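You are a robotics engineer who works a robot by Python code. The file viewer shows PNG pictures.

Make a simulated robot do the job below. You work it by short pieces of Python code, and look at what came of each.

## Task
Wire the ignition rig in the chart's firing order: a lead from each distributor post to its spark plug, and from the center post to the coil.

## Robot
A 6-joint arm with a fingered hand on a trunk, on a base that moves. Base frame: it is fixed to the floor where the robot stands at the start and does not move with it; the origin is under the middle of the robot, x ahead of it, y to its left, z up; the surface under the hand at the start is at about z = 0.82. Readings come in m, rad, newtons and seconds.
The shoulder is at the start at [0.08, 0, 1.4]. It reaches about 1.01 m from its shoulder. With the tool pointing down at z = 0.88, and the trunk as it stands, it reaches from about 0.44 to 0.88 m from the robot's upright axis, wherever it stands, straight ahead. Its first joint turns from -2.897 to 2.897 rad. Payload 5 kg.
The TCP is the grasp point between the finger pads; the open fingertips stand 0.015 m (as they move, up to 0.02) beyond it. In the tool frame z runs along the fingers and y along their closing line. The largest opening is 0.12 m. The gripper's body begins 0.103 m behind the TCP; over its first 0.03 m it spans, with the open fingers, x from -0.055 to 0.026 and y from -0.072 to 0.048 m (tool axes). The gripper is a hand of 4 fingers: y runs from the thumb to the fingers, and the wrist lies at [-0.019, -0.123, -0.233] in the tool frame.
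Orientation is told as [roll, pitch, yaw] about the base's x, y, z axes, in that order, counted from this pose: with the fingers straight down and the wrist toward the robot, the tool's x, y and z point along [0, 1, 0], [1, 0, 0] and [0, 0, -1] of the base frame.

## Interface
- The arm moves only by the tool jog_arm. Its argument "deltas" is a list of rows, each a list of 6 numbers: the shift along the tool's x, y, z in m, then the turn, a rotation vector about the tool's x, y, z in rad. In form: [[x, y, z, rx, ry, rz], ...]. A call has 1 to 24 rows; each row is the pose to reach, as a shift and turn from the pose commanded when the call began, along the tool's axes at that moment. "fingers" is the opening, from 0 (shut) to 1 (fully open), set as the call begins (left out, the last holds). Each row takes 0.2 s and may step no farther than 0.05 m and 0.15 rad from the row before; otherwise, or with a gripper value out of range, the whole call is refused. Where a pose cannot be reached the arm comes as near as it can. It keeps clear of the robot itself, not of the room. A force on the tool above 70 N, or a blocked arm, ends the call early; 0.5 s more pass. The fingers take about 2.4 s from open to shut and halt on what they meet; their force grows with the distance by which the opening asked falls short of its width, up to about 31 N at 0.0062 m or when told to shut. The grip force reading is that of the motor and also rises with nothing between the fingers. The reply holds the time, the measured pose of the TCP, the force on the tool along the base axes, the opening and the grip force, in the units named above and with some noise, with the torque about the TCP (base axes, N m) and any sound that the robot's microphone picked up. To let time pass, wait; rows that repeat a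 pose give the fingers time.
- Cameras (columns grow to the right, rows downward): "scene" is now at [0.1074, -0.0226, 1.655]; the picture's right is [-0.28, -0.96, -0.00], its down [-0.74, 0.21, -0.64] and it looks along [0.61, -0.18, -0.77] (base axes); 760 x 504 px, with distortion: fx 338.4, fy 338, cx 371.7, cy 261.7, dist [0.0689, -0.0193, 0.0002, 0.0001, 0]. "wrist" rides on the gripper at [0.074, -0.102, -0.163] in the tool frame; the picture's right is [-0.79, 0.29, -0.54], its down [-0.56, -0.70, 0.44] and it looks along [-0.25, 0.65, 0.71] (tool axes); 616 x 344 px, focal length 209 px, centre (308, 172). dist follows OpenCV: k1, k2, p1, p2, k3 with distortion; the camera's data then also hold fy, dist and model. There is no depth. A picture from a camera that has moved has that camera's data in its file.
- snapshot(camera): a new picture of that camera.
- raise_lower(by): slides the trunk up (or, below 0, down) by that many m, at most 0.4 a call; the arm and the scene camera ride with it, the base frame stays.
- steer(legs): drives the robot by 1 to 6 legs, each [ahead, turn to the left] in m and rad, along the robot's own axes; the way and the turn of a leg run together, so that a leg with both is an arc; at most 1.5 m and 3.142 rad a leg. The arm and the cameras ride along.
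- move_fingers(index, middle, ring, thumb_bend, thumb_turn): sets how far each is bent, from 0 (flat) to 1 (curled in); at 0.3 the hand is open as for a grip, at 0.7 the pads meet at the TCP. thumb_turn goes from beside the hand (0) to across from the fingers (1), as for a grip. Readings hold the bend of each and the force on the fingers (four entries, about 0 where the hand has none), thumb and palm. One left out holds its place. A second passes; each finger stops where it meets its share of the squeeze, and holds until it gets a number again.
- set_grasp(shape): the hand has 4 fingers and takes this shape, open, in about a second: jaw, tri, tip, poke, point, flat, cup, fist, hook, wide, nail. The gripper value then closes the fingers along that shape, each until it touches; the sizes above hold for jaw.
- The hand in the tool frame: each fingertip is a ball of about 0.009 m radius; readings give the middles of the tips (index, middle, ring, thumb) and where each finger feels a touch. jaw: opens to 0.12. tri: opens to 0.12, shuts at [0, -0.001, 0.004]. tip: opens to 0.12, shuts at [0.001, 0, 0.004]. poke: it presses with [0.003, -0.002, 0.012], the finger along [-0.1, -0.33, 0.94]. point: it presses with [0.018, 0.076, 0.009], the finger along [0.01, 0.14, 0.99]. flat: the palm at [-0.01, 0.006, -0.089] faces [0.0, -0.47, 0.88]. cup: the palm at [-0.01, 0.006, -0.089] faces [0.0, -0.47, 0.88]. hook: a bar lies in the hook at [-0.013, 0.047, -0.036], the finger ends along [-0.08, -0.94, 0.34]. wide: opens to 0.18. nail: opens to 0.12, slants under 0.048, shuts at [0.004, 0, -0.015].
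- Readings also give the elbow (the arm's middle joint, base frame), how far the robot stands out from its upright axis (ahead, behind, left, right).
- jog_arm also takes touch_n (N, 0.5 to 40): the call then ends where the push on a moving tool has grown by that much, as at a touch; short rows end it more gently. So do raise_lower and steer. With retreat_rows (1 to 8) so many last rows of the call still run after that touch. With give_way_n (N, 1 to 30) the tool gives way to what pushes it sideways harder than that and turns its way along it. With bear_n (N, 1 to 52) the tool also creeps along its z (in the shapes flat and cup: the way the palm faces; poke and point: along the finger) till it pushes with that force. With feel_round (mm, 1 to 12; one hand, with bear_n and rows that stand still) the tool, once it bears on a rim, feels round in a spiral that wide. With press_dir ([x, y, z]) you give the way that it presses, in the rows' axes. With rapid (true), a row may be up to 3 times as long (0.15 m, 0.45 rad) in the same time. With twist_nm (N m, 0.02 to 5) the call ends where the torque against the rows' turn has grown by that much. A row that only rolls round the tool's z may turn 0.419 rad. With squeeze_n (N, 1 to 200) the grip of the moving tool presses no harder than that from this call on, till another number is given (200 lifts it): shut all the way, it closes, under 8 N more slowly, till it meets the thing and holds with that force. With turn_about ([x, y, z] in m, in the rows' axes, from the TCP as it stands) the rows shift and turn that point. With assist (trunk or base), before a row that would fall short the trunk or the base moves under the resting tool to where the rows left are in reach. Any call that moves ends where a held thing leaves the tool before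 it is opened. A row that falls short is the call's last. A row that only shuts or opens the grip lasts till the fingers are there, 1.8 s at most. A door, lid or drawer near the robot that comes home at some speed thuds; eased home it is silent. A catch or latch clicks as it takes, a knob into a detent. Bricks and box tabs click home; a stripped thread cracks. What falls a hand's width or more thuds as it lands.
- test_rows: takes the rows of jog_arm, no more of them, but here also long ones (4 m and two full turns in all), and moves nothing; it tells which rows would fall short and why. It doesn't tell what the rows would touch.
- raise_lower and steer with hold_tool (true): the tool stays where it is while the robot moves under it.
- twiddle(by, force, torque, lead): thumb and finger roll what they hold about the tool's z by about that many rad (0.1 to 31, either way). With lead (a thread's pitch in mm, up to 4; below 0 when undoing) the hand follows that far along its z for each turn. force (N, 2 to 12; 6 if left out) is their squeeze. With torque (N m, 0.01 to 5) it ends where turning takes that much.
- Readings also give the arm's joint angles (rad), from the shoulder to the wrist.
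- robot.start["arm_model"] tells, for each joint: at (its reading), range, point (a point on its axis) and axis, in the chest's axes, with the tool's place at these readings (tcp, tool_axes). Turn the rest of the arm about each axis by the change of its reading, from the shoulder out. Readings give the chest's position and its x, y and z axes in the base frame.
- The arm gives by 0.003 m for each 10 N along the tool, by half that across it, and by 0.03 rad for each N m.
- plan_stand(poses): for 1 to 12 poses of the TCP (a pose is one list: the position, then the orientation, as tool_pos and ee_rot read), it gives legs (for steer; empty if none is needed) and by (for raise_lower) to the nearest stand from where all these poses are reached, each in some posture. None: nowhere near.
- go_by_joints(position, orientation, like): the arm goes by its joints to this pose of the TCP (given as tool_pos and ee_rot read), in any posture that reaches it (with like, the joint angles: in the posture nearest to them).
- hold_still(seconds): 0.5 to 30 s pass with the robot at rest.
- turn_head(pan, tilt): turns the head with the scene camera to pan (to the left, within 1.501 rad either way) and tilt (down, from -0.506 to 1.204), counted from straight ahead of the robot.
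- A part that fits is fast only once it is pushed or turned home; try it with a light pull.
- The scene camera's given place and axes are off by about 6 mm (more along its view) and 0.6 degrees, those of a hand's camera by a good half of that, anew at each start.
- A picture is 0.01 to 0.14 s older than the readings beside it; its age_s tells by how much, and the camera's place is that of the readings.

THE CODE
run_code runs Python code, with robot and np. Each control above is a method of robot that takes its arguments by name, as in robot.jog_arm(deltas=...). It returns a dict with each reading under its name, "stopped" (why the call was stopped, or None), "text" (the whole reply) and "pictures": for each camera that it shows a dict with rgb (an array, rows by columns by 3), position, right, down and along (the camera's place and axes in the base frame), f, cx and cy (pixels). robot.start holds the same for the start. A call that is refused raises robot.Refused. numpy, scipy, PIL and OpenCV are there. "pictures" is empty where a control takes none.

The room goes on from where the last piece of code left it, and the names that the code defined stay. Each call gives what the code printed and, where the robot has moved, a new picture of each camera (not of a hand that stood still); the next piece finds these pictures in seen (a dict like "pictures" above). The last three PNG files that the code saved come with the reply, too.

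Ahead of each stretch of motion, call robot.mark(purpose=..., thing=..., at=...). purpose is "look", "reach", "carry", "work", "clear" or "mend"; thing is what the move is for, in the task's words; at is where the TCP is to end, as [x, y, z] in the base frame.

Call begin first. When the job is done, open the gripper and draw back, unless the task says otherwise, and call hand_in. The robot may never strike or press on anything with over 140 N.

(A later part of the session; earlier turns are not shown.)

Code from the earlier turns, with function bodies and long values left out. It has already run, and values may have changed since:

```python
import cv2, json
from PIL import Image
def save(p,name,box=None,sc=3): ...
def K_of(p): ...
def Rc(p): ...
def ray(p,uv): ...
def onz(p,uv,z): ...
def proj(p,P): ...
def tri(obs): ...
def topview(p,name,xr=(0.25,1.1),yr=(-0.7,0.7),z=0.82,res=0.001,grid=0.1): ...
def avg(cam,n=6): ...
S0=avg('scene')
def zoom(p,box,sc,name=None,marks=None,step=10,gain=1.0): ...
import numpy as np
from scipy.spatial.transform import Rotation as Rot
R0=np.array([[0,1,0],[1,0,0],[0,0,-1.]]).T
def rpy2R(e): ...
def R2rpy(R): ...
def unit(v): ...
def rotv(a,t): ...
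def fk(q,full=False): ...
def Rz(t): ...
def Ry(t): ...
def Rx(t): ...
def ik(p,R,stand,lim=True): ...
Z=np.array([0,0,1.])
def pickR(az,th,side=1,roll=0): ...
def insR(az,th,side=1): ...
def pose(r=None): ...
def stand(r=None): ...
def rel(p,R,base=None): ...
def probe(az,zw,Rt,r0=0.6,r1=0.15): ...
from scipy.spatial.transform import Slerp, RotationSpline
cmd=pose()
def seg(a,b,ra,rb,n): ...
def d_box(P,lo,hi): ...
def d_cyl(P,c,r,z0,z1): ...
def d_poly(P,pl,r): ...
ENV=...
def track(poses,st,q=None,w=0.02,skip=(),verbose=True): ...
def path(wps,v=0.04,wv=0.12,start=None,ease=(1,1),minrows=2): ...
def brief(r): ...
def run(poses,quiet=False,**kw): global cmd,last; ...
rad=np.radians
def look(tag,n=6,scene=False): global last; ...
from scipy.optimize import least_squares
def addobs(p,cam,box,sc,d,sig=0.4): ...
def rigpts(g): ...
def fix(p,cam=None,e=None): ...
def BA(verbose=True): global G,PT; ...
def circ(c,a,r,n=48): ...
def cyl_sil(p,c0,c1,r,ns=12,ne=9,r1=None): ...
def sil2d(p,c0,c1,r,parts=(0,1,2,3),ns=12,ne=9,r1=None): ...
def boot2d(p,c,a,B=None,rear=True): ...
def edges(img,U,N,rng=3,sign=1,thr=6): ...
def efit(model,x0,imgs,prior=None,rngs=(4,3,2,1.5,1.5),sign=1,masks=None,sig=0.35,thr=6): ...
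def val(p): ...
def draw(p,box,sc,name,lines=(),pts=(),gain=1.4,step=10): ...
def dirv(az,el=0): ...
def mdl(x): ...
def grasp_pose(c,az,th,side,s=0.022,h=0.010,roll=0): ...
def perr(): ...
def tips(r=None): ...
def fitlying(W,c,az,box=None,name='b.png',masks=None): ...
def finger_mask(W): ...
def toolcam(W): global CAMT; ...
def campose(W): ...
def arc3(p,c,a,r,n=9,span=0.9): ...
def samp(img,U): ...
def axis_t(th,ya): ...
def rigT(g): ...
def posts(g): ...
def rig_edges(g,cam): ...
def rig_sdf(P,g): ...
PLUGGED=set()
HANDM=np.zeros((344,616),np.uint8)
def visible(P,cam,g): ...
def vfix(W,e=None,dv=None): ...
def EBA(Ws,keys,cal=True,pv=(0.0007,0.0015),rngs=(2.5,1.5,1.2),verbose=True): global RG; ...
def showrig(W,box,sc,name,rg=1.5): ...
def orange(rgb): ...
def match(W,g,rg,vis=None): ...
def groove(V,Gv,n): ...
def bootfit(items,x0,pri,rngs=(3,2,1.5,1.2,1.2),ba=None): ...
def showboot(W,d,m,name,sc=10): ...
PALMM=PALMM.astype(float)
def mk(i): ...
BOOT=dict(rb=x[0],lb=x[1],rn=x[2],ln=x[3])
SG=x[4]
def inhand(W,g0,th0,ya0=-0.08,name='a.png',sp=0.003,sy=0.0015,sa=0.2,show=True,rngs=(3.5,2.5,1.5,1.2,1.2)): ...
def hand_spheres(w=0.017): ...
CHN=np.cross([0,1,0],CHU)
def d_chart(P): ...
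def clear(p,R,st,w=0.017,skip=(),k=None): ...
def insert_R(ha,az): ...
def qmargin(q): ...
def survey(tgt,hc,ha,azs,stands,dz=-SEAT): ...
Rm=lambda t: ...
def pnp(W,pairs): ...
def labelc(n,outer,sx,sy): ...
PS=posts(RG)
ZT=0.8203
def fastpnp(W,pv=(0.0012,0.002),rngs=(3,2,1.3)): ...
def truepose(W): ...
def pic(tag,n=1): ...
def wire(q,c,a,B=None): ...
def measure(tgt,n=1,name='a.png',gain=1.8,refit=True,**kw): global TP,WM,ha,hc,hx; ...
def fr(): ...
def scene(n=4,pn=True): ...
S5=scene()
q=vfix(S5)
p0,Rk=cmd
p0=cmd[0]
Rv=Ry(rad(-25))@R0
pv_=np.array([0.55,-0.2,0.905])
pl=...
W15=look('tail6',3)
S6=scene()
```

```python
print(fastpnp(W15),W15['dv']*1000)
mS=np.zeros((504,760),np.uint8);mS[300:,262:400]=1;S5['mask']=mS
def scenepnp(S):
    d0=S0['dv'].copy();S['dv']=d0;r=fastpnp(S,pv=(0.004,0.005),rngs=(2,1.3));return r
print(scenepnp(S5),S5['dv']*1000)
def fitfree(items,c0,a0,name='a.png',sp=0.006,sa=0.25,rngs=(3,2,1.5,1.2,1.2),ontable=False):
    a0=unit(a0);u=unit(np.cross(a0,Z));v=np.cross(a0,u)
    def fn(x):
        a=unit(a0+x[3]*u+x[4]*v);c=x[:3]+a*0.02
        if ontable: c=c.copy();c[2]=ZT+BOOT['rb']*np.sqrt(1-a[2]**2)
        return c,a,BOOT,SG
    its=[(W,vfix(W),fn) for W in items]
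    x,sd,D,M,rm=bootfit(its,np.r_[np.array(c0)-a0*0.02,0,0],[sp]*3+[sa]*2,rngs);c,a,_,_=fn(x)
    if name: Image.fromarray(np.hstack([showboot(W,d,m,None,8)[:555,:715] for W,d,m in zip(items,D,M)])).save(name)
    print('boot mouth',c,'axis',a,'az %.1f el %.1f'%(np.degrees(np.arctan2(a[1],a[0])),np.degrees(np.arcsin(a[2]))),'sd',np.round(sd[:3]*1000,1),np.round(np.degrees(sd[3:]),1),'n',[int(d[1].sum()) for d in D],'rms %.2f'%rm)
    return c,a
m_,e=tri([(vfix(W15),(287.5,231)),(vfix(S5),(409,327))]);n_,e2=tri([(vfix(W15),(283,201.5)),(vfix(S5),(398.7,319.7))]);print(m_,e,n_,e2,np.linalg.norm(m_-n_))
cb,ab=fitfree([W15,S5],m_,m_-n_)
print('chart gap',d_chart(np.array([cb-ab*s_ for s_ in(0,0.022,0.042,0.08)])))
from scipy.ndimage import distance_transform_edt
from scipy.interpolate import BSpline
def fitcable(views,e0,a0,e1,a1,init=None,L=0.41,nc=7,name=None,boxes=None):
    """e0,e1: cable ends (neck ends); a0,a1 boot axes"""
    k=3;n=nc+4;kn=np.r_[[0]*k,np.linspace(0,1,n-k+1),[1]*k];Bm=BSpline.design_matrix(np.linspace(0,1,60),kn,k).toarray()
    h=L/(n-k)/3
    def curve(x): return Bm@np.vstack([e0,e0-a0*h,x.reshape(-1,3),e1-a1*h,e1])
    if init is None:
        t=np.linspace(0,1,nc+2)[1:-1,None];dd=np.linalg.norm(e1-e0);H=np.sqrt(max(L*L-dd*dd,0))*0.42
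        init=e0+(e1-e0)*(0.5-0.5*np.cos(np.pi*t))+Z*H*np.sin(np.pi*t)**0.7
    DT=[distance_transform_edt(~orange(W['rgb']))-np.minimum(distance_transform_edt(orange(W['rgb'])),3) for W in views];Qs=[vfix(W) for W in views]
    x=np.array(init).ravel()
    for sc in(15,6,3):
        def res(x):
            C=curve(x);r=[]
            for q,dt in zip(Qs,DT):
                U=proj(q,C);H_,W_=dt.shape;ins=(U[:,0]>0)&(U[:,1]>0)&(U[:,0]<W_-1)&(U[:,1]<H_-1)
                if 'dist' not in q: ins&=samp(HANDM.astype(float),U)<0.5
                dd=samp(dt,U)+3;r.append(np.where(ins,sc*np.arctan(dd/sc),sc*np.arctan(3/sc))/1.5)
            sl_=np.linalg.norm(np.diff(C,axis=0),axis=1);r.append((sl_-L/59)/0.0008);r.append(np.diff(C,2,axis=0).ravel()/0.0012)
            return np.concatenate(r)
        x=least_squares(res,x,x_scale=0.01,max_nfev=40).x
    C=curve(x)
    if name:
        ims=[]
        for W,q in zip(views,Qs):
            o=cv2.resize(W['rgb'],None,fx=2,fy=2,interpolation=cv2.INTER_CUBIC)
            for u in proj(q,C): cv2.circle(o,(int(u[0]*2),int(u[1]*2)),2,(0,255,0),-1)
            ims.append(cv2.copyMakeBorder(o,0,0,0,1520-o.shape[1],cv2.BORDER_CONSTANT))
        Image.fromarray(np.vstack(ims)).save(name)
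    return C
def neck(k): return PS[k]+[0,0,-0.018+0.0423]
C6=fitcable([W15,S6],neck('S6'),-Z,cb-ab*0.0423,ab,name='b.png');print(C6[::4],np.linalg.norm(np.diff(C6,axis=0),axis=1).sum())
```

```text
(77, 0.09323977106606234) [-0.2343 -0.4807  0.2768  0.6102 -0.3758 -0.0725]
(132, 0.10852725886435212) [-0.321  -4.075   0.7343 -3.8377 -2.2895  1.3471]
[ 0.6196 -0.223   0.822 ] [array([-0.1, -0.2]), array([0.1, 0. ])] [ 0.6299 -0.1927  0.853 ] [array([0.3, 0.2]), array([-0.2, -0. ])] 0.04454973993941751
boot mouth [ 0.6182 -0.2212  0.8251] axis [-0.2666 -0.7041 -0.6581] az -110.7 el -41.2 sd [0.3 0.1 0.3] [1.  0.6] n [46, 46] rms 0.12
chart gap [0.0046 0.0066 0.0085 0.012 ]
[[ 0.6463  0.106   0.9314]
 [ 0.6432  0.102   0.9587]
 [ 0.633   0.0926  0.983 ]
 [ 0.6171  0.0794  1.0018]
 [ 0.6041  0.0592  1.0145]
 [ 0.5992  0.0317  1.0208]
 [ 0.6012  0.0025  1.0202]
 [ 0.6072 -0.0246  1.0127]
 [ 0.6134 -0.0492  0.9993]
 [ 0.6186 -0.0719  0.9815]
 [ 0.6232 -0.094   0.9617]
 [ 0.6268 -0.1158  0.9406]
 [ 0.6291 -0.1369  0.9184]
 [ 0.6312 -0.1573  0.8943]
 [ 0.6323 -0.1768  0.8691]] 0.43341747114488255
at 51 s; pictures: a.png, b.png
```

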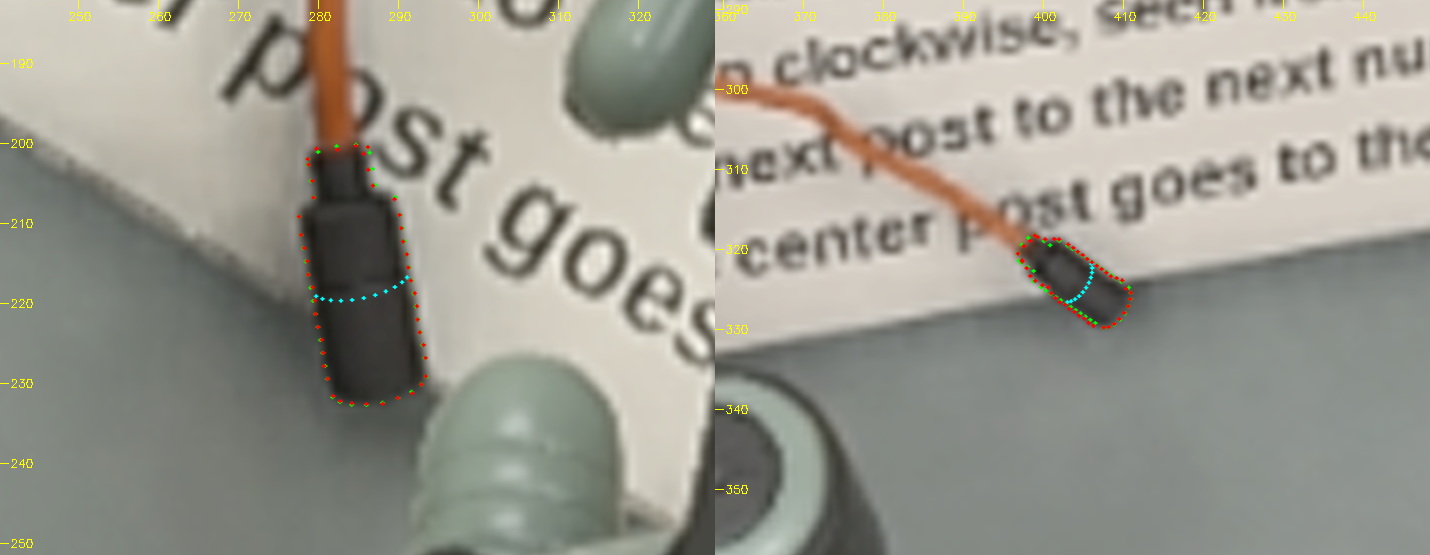

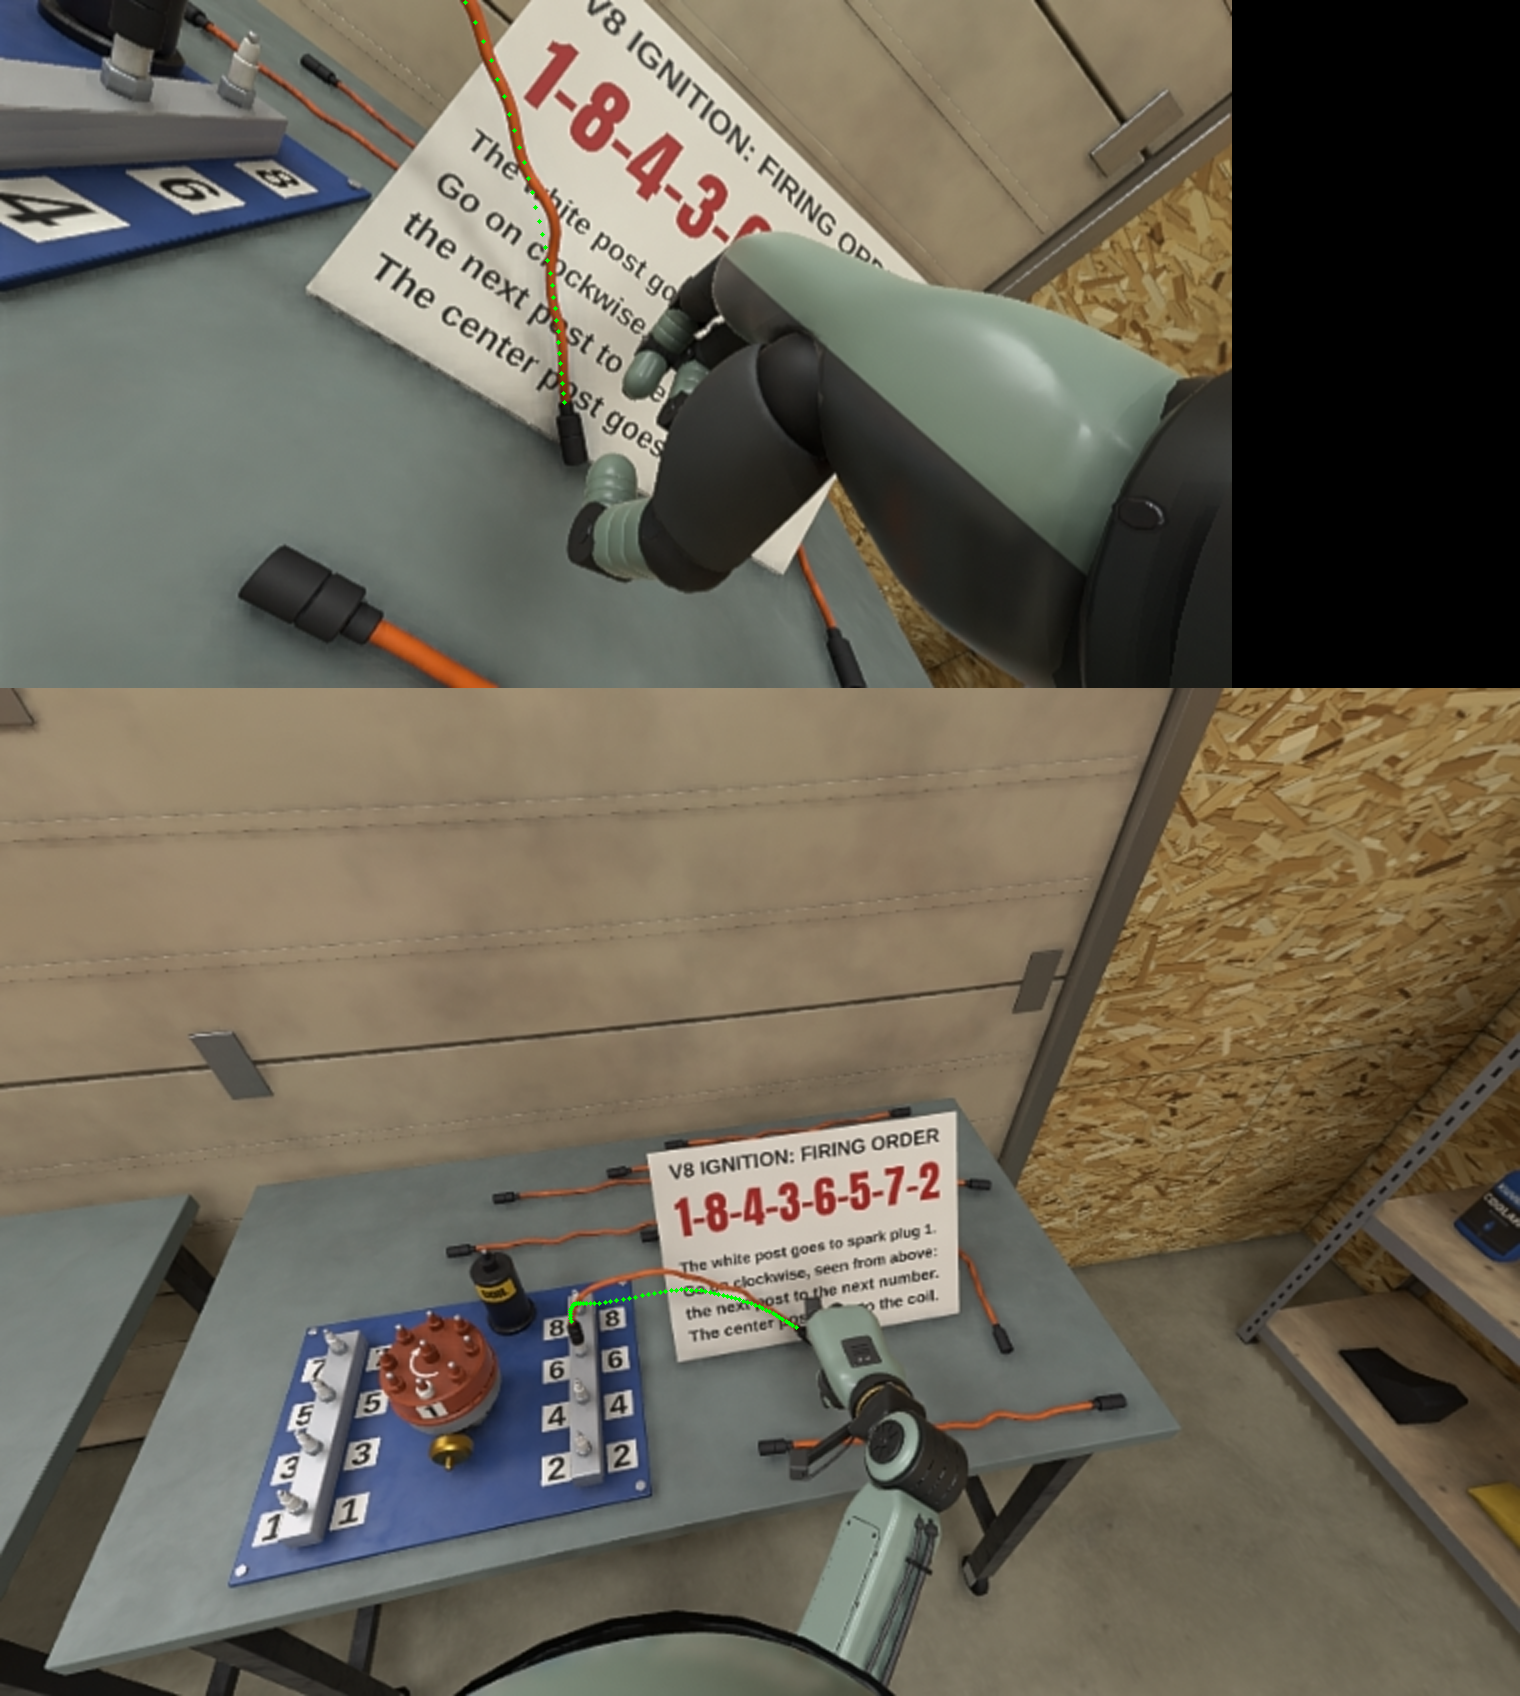

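```python
SHAPE='tip';TIPC=np.array([0.0005,-0.001,0.0035])
def graspR(a,inward,th,side):
    """inward: approach direction made perpendicular to the axis a"""
    n=unit(np.array(inward)-a*(a@inward));z=n*np.cos(th)+a*np.sin(th);x=side*(-a*np.cos(th)+n*np.sin(th));return np.array([x,np.cross(z,x),z]).T
def minis(p,R,w):
    S,N=hand_spheres(w);P=p+S[:,:3]@R.T
    return {n:[(N[i],round(float(d[i]),4)) for d in [ENV[n](P)-S[:,3]] for i in np.argsort(d)[:3]] for n in('table','chart')}
for s_ in(0.039,0.028):
  for ro in(0,-10,10):
    Rg=graspR(ab,rotv(ab,rad(ro))@CHN,rad(45),1);pg=cb-ab*s_-Rg@TIPC
    print(s_,ro,np.round(Rg[:,1],2),minis(pg,Rg,0.02 if s_>0.03 else 0.023),[round(qmargin(k[0]),2) for k in ik(pg,Rg,stand(),False)],clear(pg,Rg,stand(),skip=('table','chart','foot'))[:2])
hcx=np.array([-0.707*0.039,0,0.707*0.039])+TIPC
survey('P4',hcx,unit([-1,0,1]),range(-30,121,15),[(0,0,0,h) for h in(1.4,1.48,1.55)])
```

```text
0.039 0 [ 0.35 -0.71  0.62] {'table': [('ttip', 0.0092), ('thumb', 0.0116), ('thumb', 0.0139)], 'chart': [('itip', -0.0023), ('ttip', -0.0016), ('index', 0.0015)]} [np.float64(0.28), np.float64(0.28)] [(0.0768, 'rig', 'cam'), (0.0837, 'board', 'wrist')]
0.039 -10 [ 0.5  -0.68  0.53] {'table': [('ttip', 0.0108), ('thumb', 0.0141), ('thumb', 0.0173)], 'chart': [('itip', -0.0055), ('index', -0.0024), ('index', 0.0006)]} [np.float64(0.27), np.float64(0.27)] [(0.0938, 'rig', 'cam'), (0.1069, 'board', 'cam')]
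0.039 10 [ 0.19 -0.71  0.68] {'table': [('ttip', 0.008), ('thumb', 0.0094), ('thumb', 0.0109)], 'chart': [('ttip', -0.0047), ('thumb', -0.0007), ('itip', 0.001)]} [np.float64(0.32), np.float64(0.32)] [(0.0454, 'rig', 'wrist'), (0.05, 'board', 'wrist')]
0.028 0 [ 0.35 -0.71  0.62] {'table': [('ttip', 0.0011), ('thumb', 0.0034), ('thumb', 0.0058)], 'chart': [('itip', -0.0033), ('ttip', -0.0026), ('index', 0.0005)]} [np.float64(0.28), np.float64(0.28)] [(0.0798, 'board', 'wrist'), (0.0826, 'rig', 'cam')]
0.028 -10 [ 0.5  -0.68  0.53] {'table': [('ttip', 0.0028), ('thumb', 0.006), ('thumb', 0.0093)], 'chart': [('itip', -0.0068), ('index', -0.0037), ('index', -0.0006)]} [np.float64(0.26), np.float64(0.26)] [(0.0988, 'rig', 'cam'), (0.1025, 'board', 'cam')]
0.028 10 [ 0.19 -0.71  0.68] {'table': [('ttip', -0.0003), ('thumb', 0.0012), ('thumb', 0.0026)], 'chart': [('ttip', -0.006), ('thumb', -0.0019), ('itip', 0.0003)]} [np.float64(0.32), np.float64(0.32)] [(0.0451, 'board', 'wrist'), (0.0522, 'rig', 'wrist')]
-30 ['-0.08/-0.08', '-0.03/0.09', '-'] [(0.0157, 'rig', 'ttip'), (0.1752, 'board', 'index'), (0.1819, 'table', 'index')]
-15 ['0.04/0.04', '0.16/0.16', '0.10/0.30'] [(0.0157, 'rig', 'ttip'), (0.1752, 'board', 'index'), (0.1819, 'table', 'index')]
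0 ['0.20/0.20', '0.31/0.31', '0.38/0.43'] [(0.0157, 'rig', 'ttip'), (0.1752, 'board', 'index'), (0.1819, 'table', 'index')]
15 ['0.38/0.38', '0.51/0.51', '0.57/0.57'] [(0.0157, 'rig', 'ttip'), (0.1752, 'board', 'index'), (0.1819, 'table', 'index')]
30 ['0.53/0.46', '0.47/0.47', '0.45/0.45'] [(0.0157, 'rig', 'ttip'), (0.1752, 'board', 'index'), (0.1819, 'table', 'index')]
45 ['0.46/0.21', '0.40/0.26', '0.38/0.33'] [(0.0157, 'rig', 'ttip'), (0.1752, 'board', 'index'), (0.1819, 'table', 'index')]
60 ['0.44/-0.12', '0.38/-0.10', '0.35/-0.06'] [(0.0157, 'rig', 'ttip'), (0.1752, 'board', 'index'), (0.1819, 'table', 'index')]
75 ['0.47/-0.09', '0.41/-0.06', '0.39/-0.02'] [(0.0157, 'rig', 'ttip'), (0.1752, 'board', 'index'), (0.1784, 'chart', 'palm')]
90 ['0.55/0.22', '0.49/0.25', '0.47/0.12'] [(0.0157, 'rig', 'ttip'), (0.1734, 'chart', 'palm'), (0.1752, 'board', 'index')]
105 ['0.63/0.09', '0.60/-0.06', '0.60/-0.06'] [(0.0157, 'rig', 'ttip'), (0.1528, 'chart', 'wrist'), (0.1752, 'board', 'index')]
120 ['0.50/-0.12', '0.64/0.04', '0.76/0.22'] [(0.0157, 'rig', 'ttip'), (0.109, 'chart', 'wrist'), (0.1752, 'board', 'index')]
at 51 s; pictures: none, as the robot has not moved
```

```python
r=robot.set_grasp(shape='tip');last=r
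Rg=graspR(ab,rotv(ab,rad(1))@CHN,rad(45),1);gp=cb-ab*0.027;pg=gp-Rg@TIPC
pl=path([(pg-CHN*0.05+[0,0,0.012],Slerp([0,1],Rot.from_matrix([cmd[1],Rg]))(0.85).as_matrix()),(pg-CHN*0.022,Rg)],v=0.02,wv=0.11,minrows=10)
track(pl,stand(),w=0.05)
r=run(pl,fingers=0.215);fr()
def bestpose(W):
    n,rm=fastpnp(W)
    if n>40: return truepose(W),n
    l=W['last'];pp,RR=fk(np.array(l['joint angles']));C=np.array(l['chest axes']).T;p1,R1=pose(l);p2,R2=campose(W)
    p=(p1+p2+C@pp+l['chest position'])/3;R=Rot.from_matrix([R1,R2,C@RR]).mean().as_matrix()
    q0=fix(W);t=toolcam(W);Rq=Rc(q0);W['dv']=np.r_[Rq.T@(p+R@t['position']-q0['position']),Rot.from_matrix(Rq.T@R@Rc(t)).as_rotvec()]
    return (p,R),0
W16=pic('pre6t');TP,n=bestpose(W16);print(n,TP[0]-cmd[0])
c2,a2=fitfree([W16],cb,ab,sp=0.0015,sa=0.03);save(W16,'b.png',None,2.4)
```

```text
rows 12 joint margin 0.05 (5, 1) max dq 0.37 end q [ 0.05 -0.04  0.    1.62 -1.27 -0.93  1.55] 
 clear [(0.0072, 'table', 'thumb', 11), (0.0191, 'chart', 'ttip', 11), (0.0251, 'foot', 'ttip', 11), (0.086, 'board', 'wrist', 11), (0.0868, 'rig', 'cam', 11), (0.5424, 'door', 'itip', 11)]
t 54.5 stop None pos [ 0.6044 -0.1999  0.8557] err [-0.2  1.7 -1.3] [-0.007 -0.001 -0.004] F [0.3, 0.2, -1.0] w 0.0269 gf 0.0
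   {"joints allow a turn about the tool's z of": [1.92, -0.524]}
  fingers [0.0, 0.0, 0.1, 0.1, 0.0, 0.0] [0.0014, 0.0208, 0.004] [-0.0001, -0.0228, 0.0026] None
0 [ 0.0007  0.0018 -0.0009]
boot mouth [ 0.6148 -0.2227  0.825 ] axis [-0.3781 -0.7092 -0.5951] az -118.1 el -36.5 sd [0.3 0.9 0.4] [0.8 0.4] n [33] rms 0.21
at 55 s; pictures: scene, wrist, a.png, b.png
```

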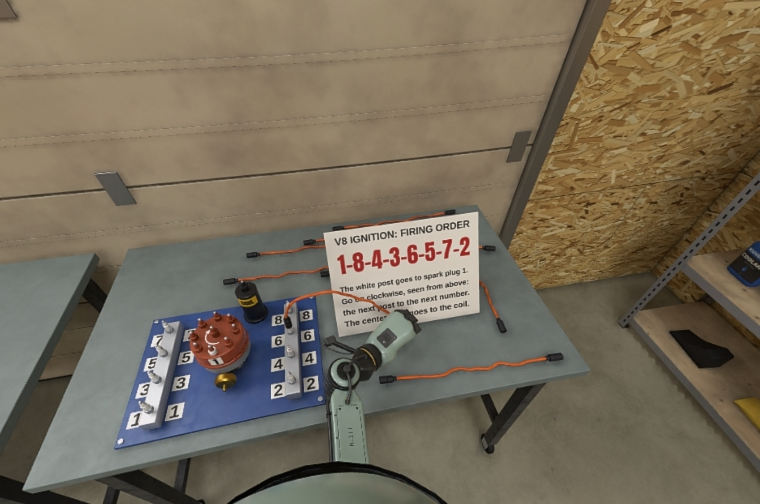

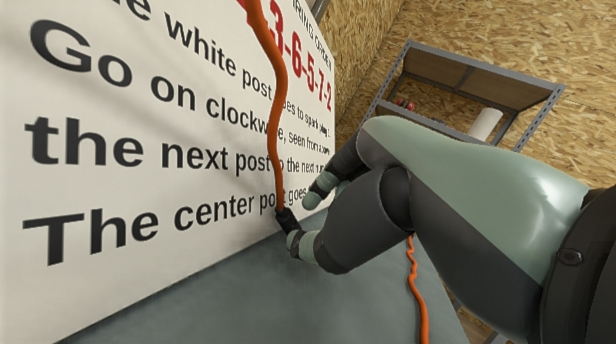

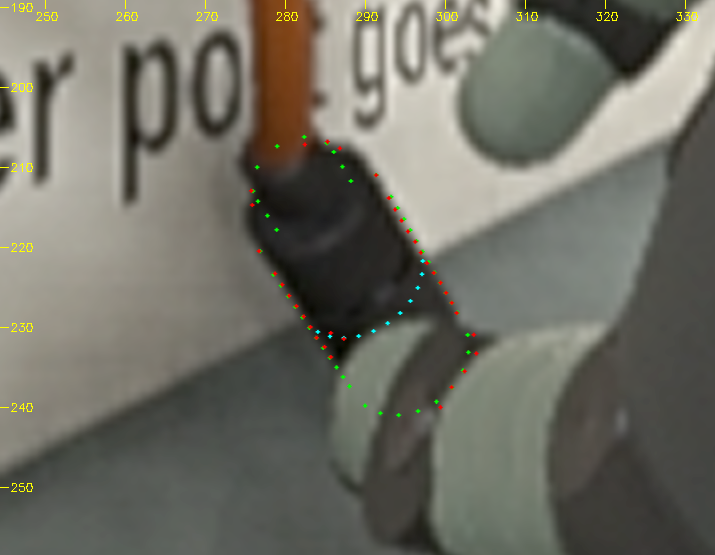

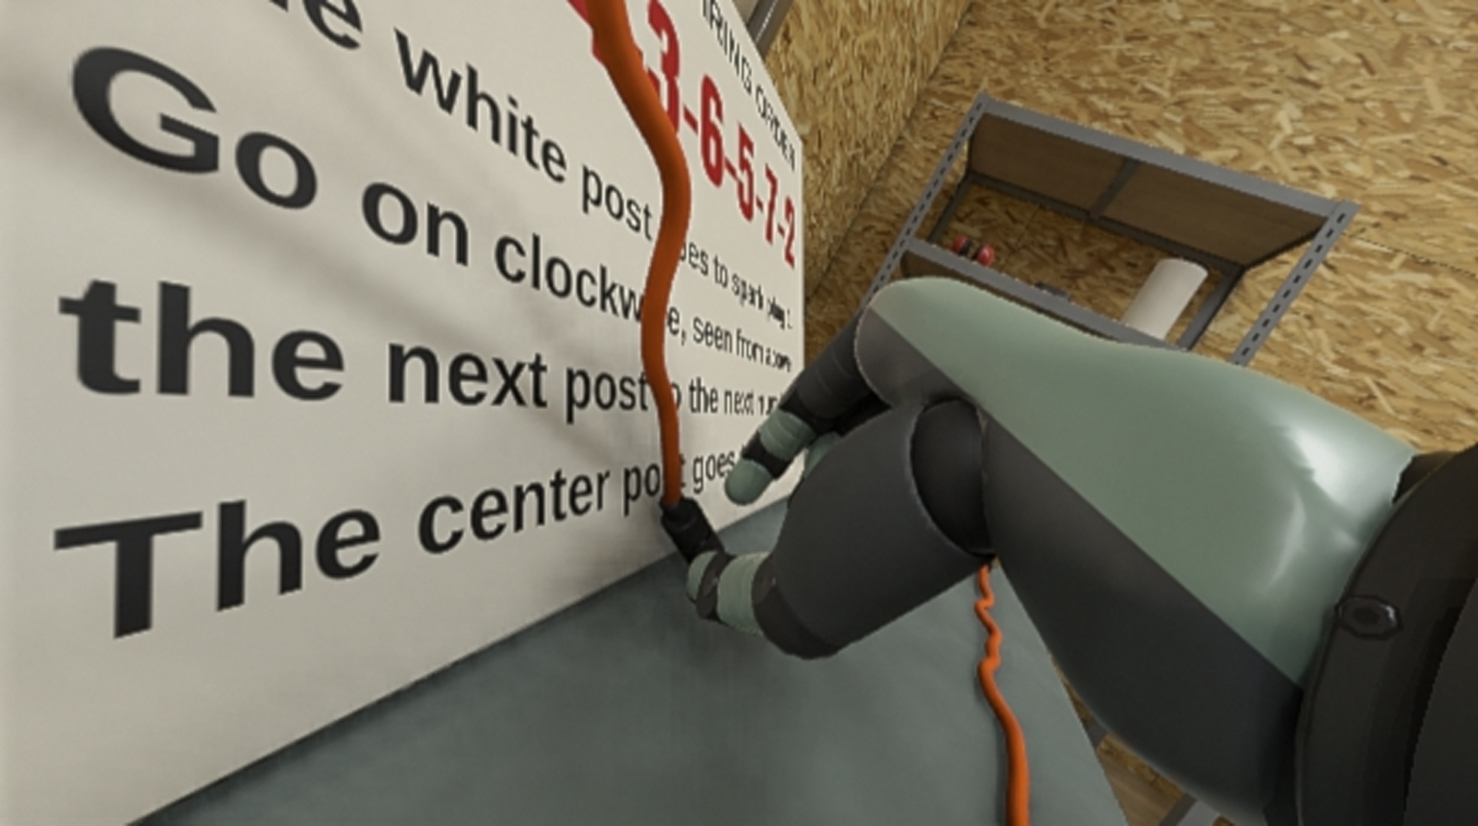

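```python
PALM0=PALMM.copy()
def setmask(poly=None):
    global PALMM
    PALMM=PALM0.copy()
    if poly is not None:
        m=np.zeros((344,616),np.uint8);cv2.fillPoly(m,[np.array(poly,np.int32)],1);PALMM=np.maximum(PALMM,m)
THUMB_OPEN=[(285,240),(288,231),(298,227),(322,227),(340,290),(290,262)]
setmask(THUMB_OPEN)
c2,a2=fitfree([W16,S5],cb,ab,sp=0.0015,sa=0.04,rngs=(2,1.5,1.2))
q=vfix(W16);draw(W16,(250,180,340,260),11,'b.png',lines=[(L,(0,255,0)) for L in wire(q,cb,ab)],pts=[(proj(q,TP[0]+np.array(last['fingertips'])[[0,3]]@TP[1].T),(0,0,255))],gain=1.8)
setmask()
```

```text
boot mouth [ 0.6166 -0.2216  0.8263] axis [-0.3443 -0.7264 -0.5948] az -115.4 el -36.5 sd [0.1 0.2 0.2] [0.7 0.3] n [30, 44] rms 0.19
at 55 s; pictures: a.png, b.png
```

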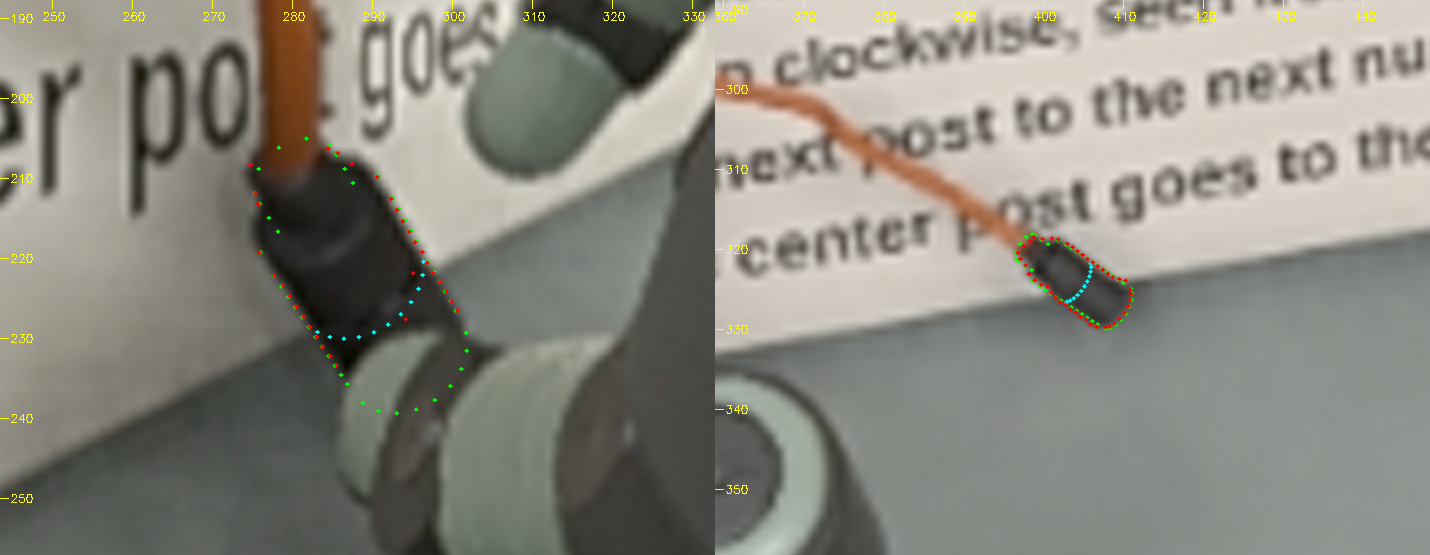

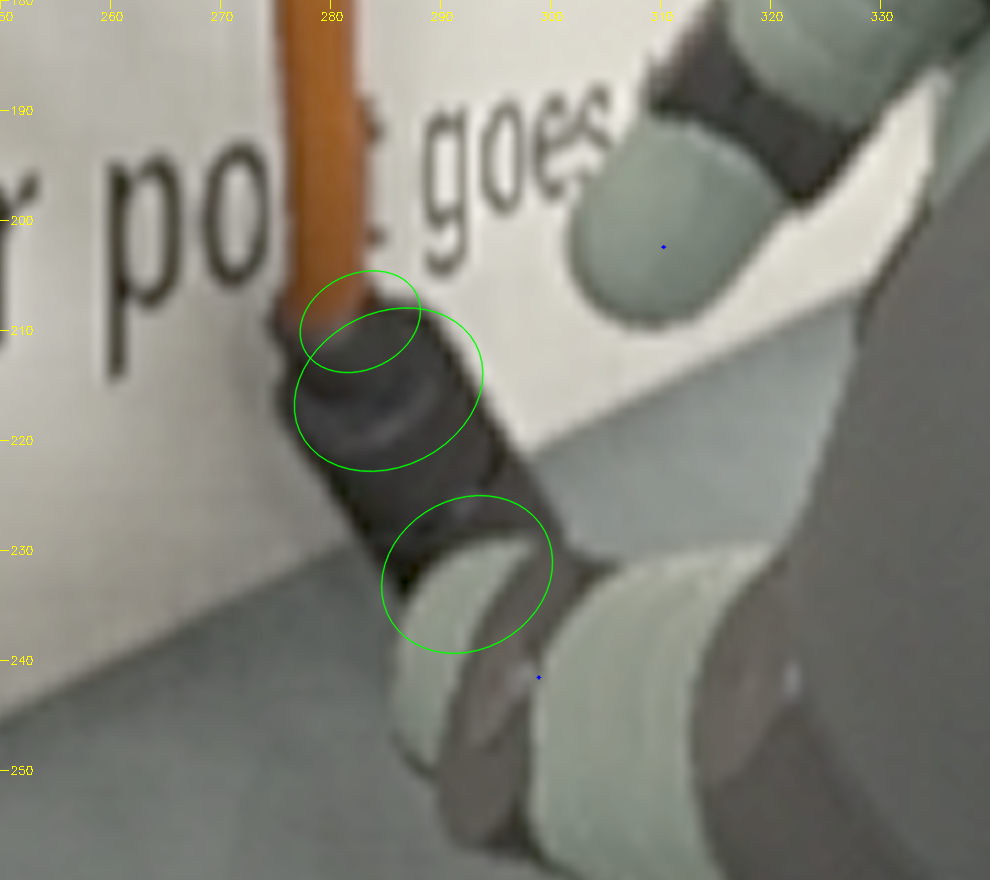

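```python
cb,ab=c2,a2
Rg=graspR(ab,CHN,rad(45),1);gp=cb-ab*0.027;off=TP[0]-cmd[0];pg=gp-Rg@TIPC-off
print(minis(pg+off,Rg,0.026))
rows=[(pg-CHN*d_+[0,0,0.001],Rg) for d_ in(0.016,0.011,0.006,0.003,0.001,-0.001)]
r=run(rows,touch_n=1.5);fr()
W17=pic('at6t');TP,n=bestpose(W17);print(n,TP[0]-cmd[0]);tp=TP[0]+np.array(last['fingertips'])[[0,3]]@TP[1].T
print('tips rel grip point (axis, into chart, closing)',np.round((tp-gp)@np.array([ab,CHN,Rg[:,1]]).T*1000,1))
q=vfix(W17);draw(W17,(260,170,350,260),10,'b.png',lines=[(L,(0,255,0)) for L in wire(q,cb,ab)],pts=[(proj(q,tp),(0,0,255))],gain=1.8)
```

```text
{'table': [('ttip', -0.0014), ('thumb', 0.0009), ('thumb', 0.0031)], 'chart': [('itip', -0.0041), ('ttip', -0.0034), ('index', -0.0007)]}
t 56.4 stop stopped in row 6: the force on the tool changed by as much as was asked; the commanded pose now lies on the row's line, as far along as the tool got pos [ 0.6221 -0.202   0.8493] err [0. 0. 0.] [0. 0. 0.] F [0.0, -0.1, 1.6] w 0.0256 gf 0.2
   {'touch': [None, None, None, [0.0049, -0.0258, 0.0158]], "joints allow a turn about the tool's z of": [1.92, -0.698], 'stopped in row 6': "the force on the tool changed by as much as was asked; the commanded pose now lies on the row's line, as far along as the tool got"}
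  fingers [0.0, 0.0, 0.1, 0.0, 1.5, 0.0] [0.0014, 0.0208, 0.004] [0.0002, -0.0224, 0.0038] [None, None, None, [0.0049, -0.0258, 0.0158]]
0 [ 0.0003  0.0003 -0.0005]
tips rel grip point (axis, into chart, closing) [[ -1.   -2.6  23.4]
 [ -0.4  -3.3 -19.8]]
at 56 s; pictures: scene, wrist, b.png
```

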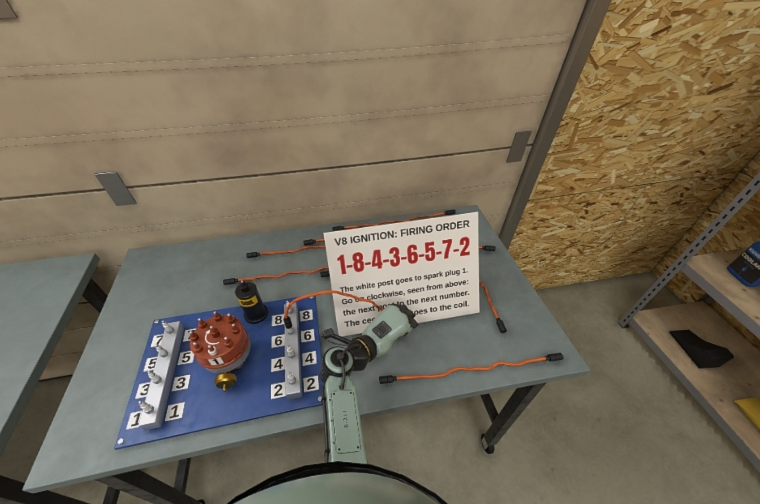

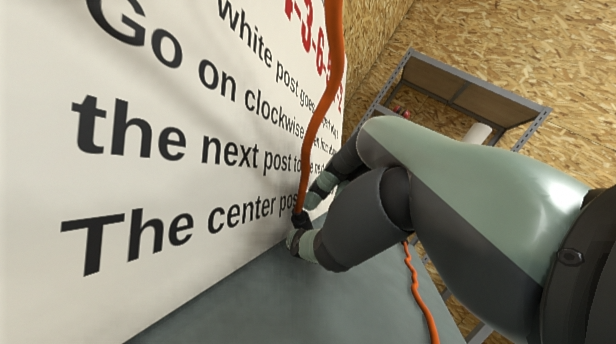

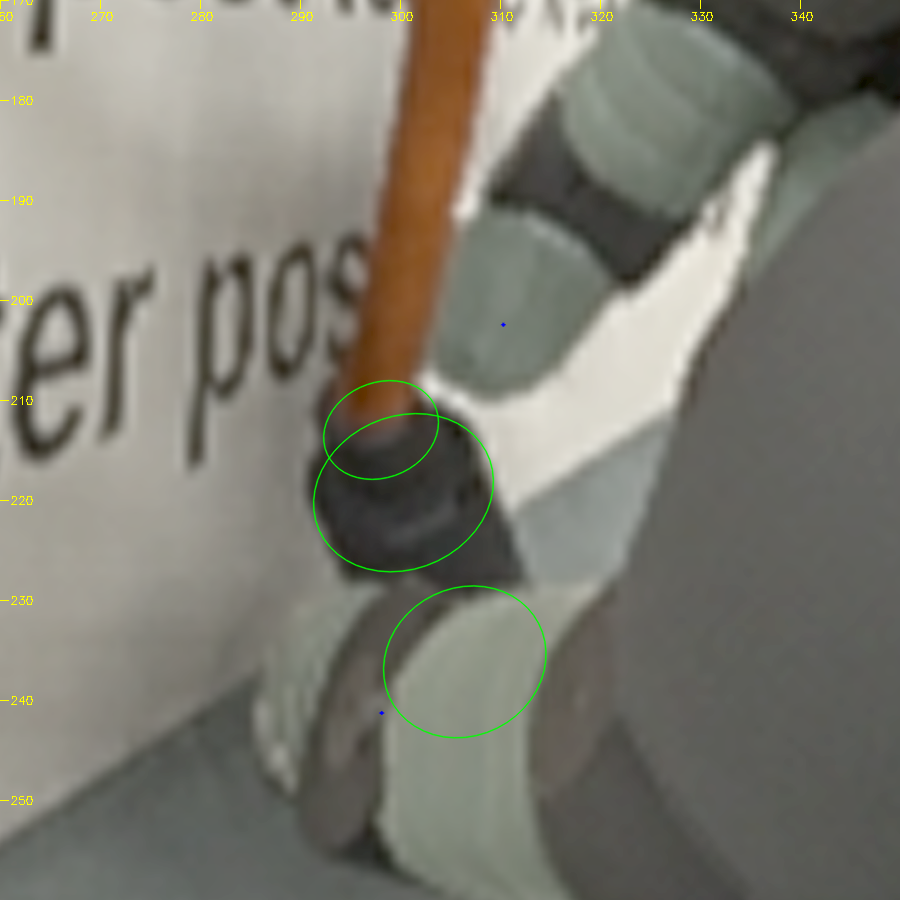

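```python
p0,Rk=cmd;piv=p0+Rk@np.array([0,-0.022,0.004])
best=max([rotv(ab,rad(x_)) for x_ in(4,-4)],key=lambda Q:(Q@Rk[:,1])@CHN)
Rn=best@Rk;pn=piv-Rn@np.array([0,-0.022,0.004])-Rk[:,1]*0.001+CHN*0.0005
r=run([(pn,Rn)]*2,quiet=True)
r=run([cmd]*3,fingers=0.0,squeeze_n=12);fr()
robot.mark(purpose="carry",thing="lead boot from plug 6 to the far distributor post",at=[0.656,0.262,1.01])
p0=cmd[0]
r=run([(p0-CHN*d_,Rn) for d_ in(0.005,0.015,0.03,0.045)]);fr()
W18=pic('lift6t');setmask([(289,231),(291,223),(296,218.5),(322,219),(340,290),(290,250)])
hc,ha,hx=inhand(W18,TIPC+0.007*axis_t(rad(135),0),rad(135),0,name='a.png');setmask()
S7=scene();u=proj(vfix(S7),pose()[0]);zoom(S7,(u[0]-70,u[1]-50,u[0]+50,u[1]+40),9,'b.png',gain=1.4)
```

```text
t 59.0 stop None pos [ 0.625  -0.2025  0.846 ] err [ 1.4 -1.1 -1.8] [-0.007  0.008 -0.002] F [-0.2, 0.1, -0.1] w 0.014 gf 5.2
   {'mean force': [-0.16, -0.08, 1.15], 'touch': [[0.0017, 0.0065, 0.0061], None, None, [0.0012, -0.0099, 0.004]], "joints allow a turn about the tool's z of": [1.92, -0.698]}
  fingers [4.5, 0.0, 0.0, 0.1, 4.7, 0.1] [0.0027, 0.013, 0.0051] [-0.0002, -0.0182, 0.0025] [[0.0017, 0.0065, 0.0061], None, None, [0.0012, -0.0099, 0.004]]
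t 60.3 stop None pos [ 0.5842 -0.2005  0.8688] err [-0.2  0.9 -1.1] [-0.005  0.007 -0.002] F [0.6, -0.3, -0.3] w 0.0129 gf 5.4
   {'touch': [[0.0017, 0.0072, 0.0043], None, None, [0.0015, -0.0096, 0.0044]], "joints allow a turn about the tool's z of": [2.094, -0.698]}
  fingers [4.7, 0.0, 0.1, 0.0, 4.8, 0.0] [0.0022, 0.0143, 0.0045] [0.0012, -0.0177, 0.0038] [[0.0017, 0.0072, 0.0043], None, None, [0.0015, -0.0096, 0.0044]]
inhand mid [ 1.4 -2.8 12.5] th 115.8 yaw 3.4 sd [0.92 1.25 2.13] [1.2 3.6] mouth [-7.3 -1.6 30.5] n 12 0 rms 0.67
at 61 s; pictures: scene, wrist, a.png, b.png
```

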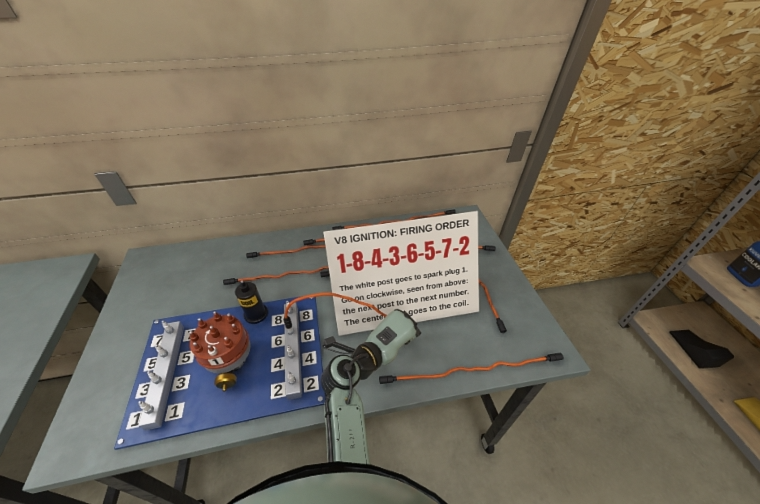

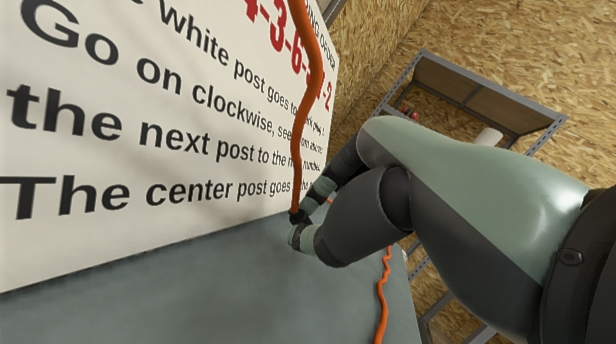

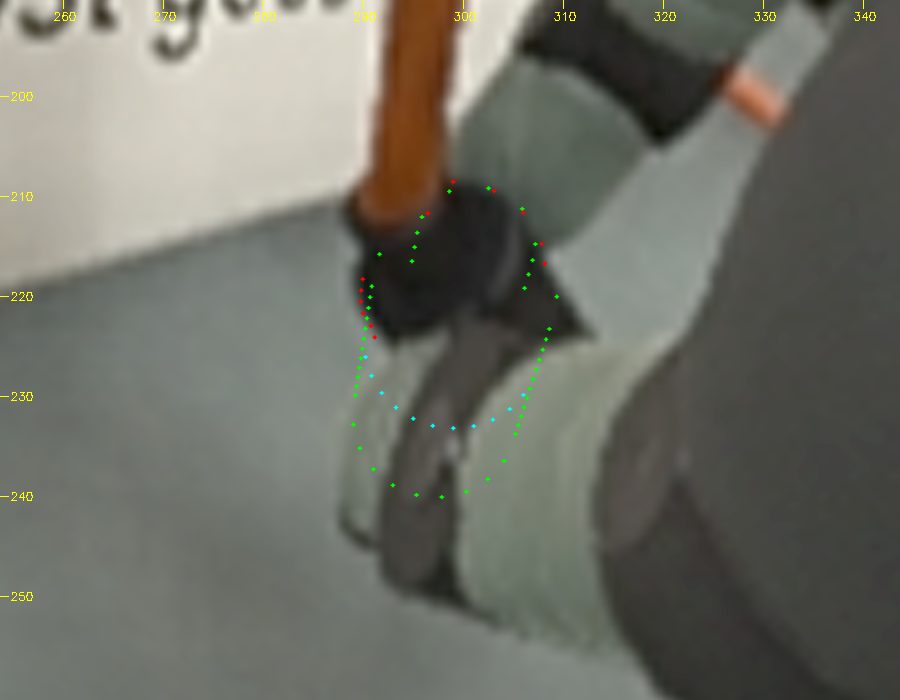

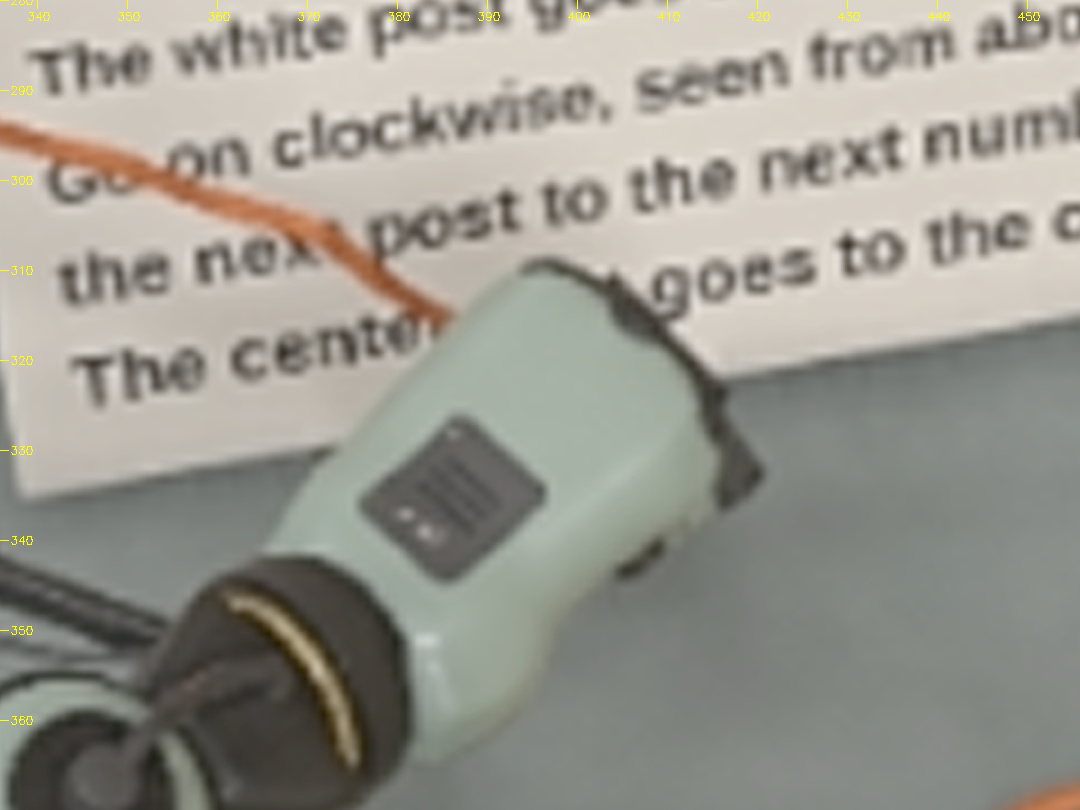

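```python
W19=look('lift6t2',8);q=toolcam(W19)
ims=[]
for thd,g in((148,(0.0015,-0.0015,0.0065)),):
    a=axis_t(rad(thd),0);c=np.array(g)+a*0.027
    ims.append(draw(W19,(275,195,325,245),14,None,lines=[(L,(0,255,0)) for L in wire(q,c,a)],gain=2.8))
ims.append(zoom(W19,(275,195,325,245),14,None,gain=2.8))
Image.fromarray(np.hstack(ims)).save('a.png')
```

```text
at 61 s; pictures: a.png
```

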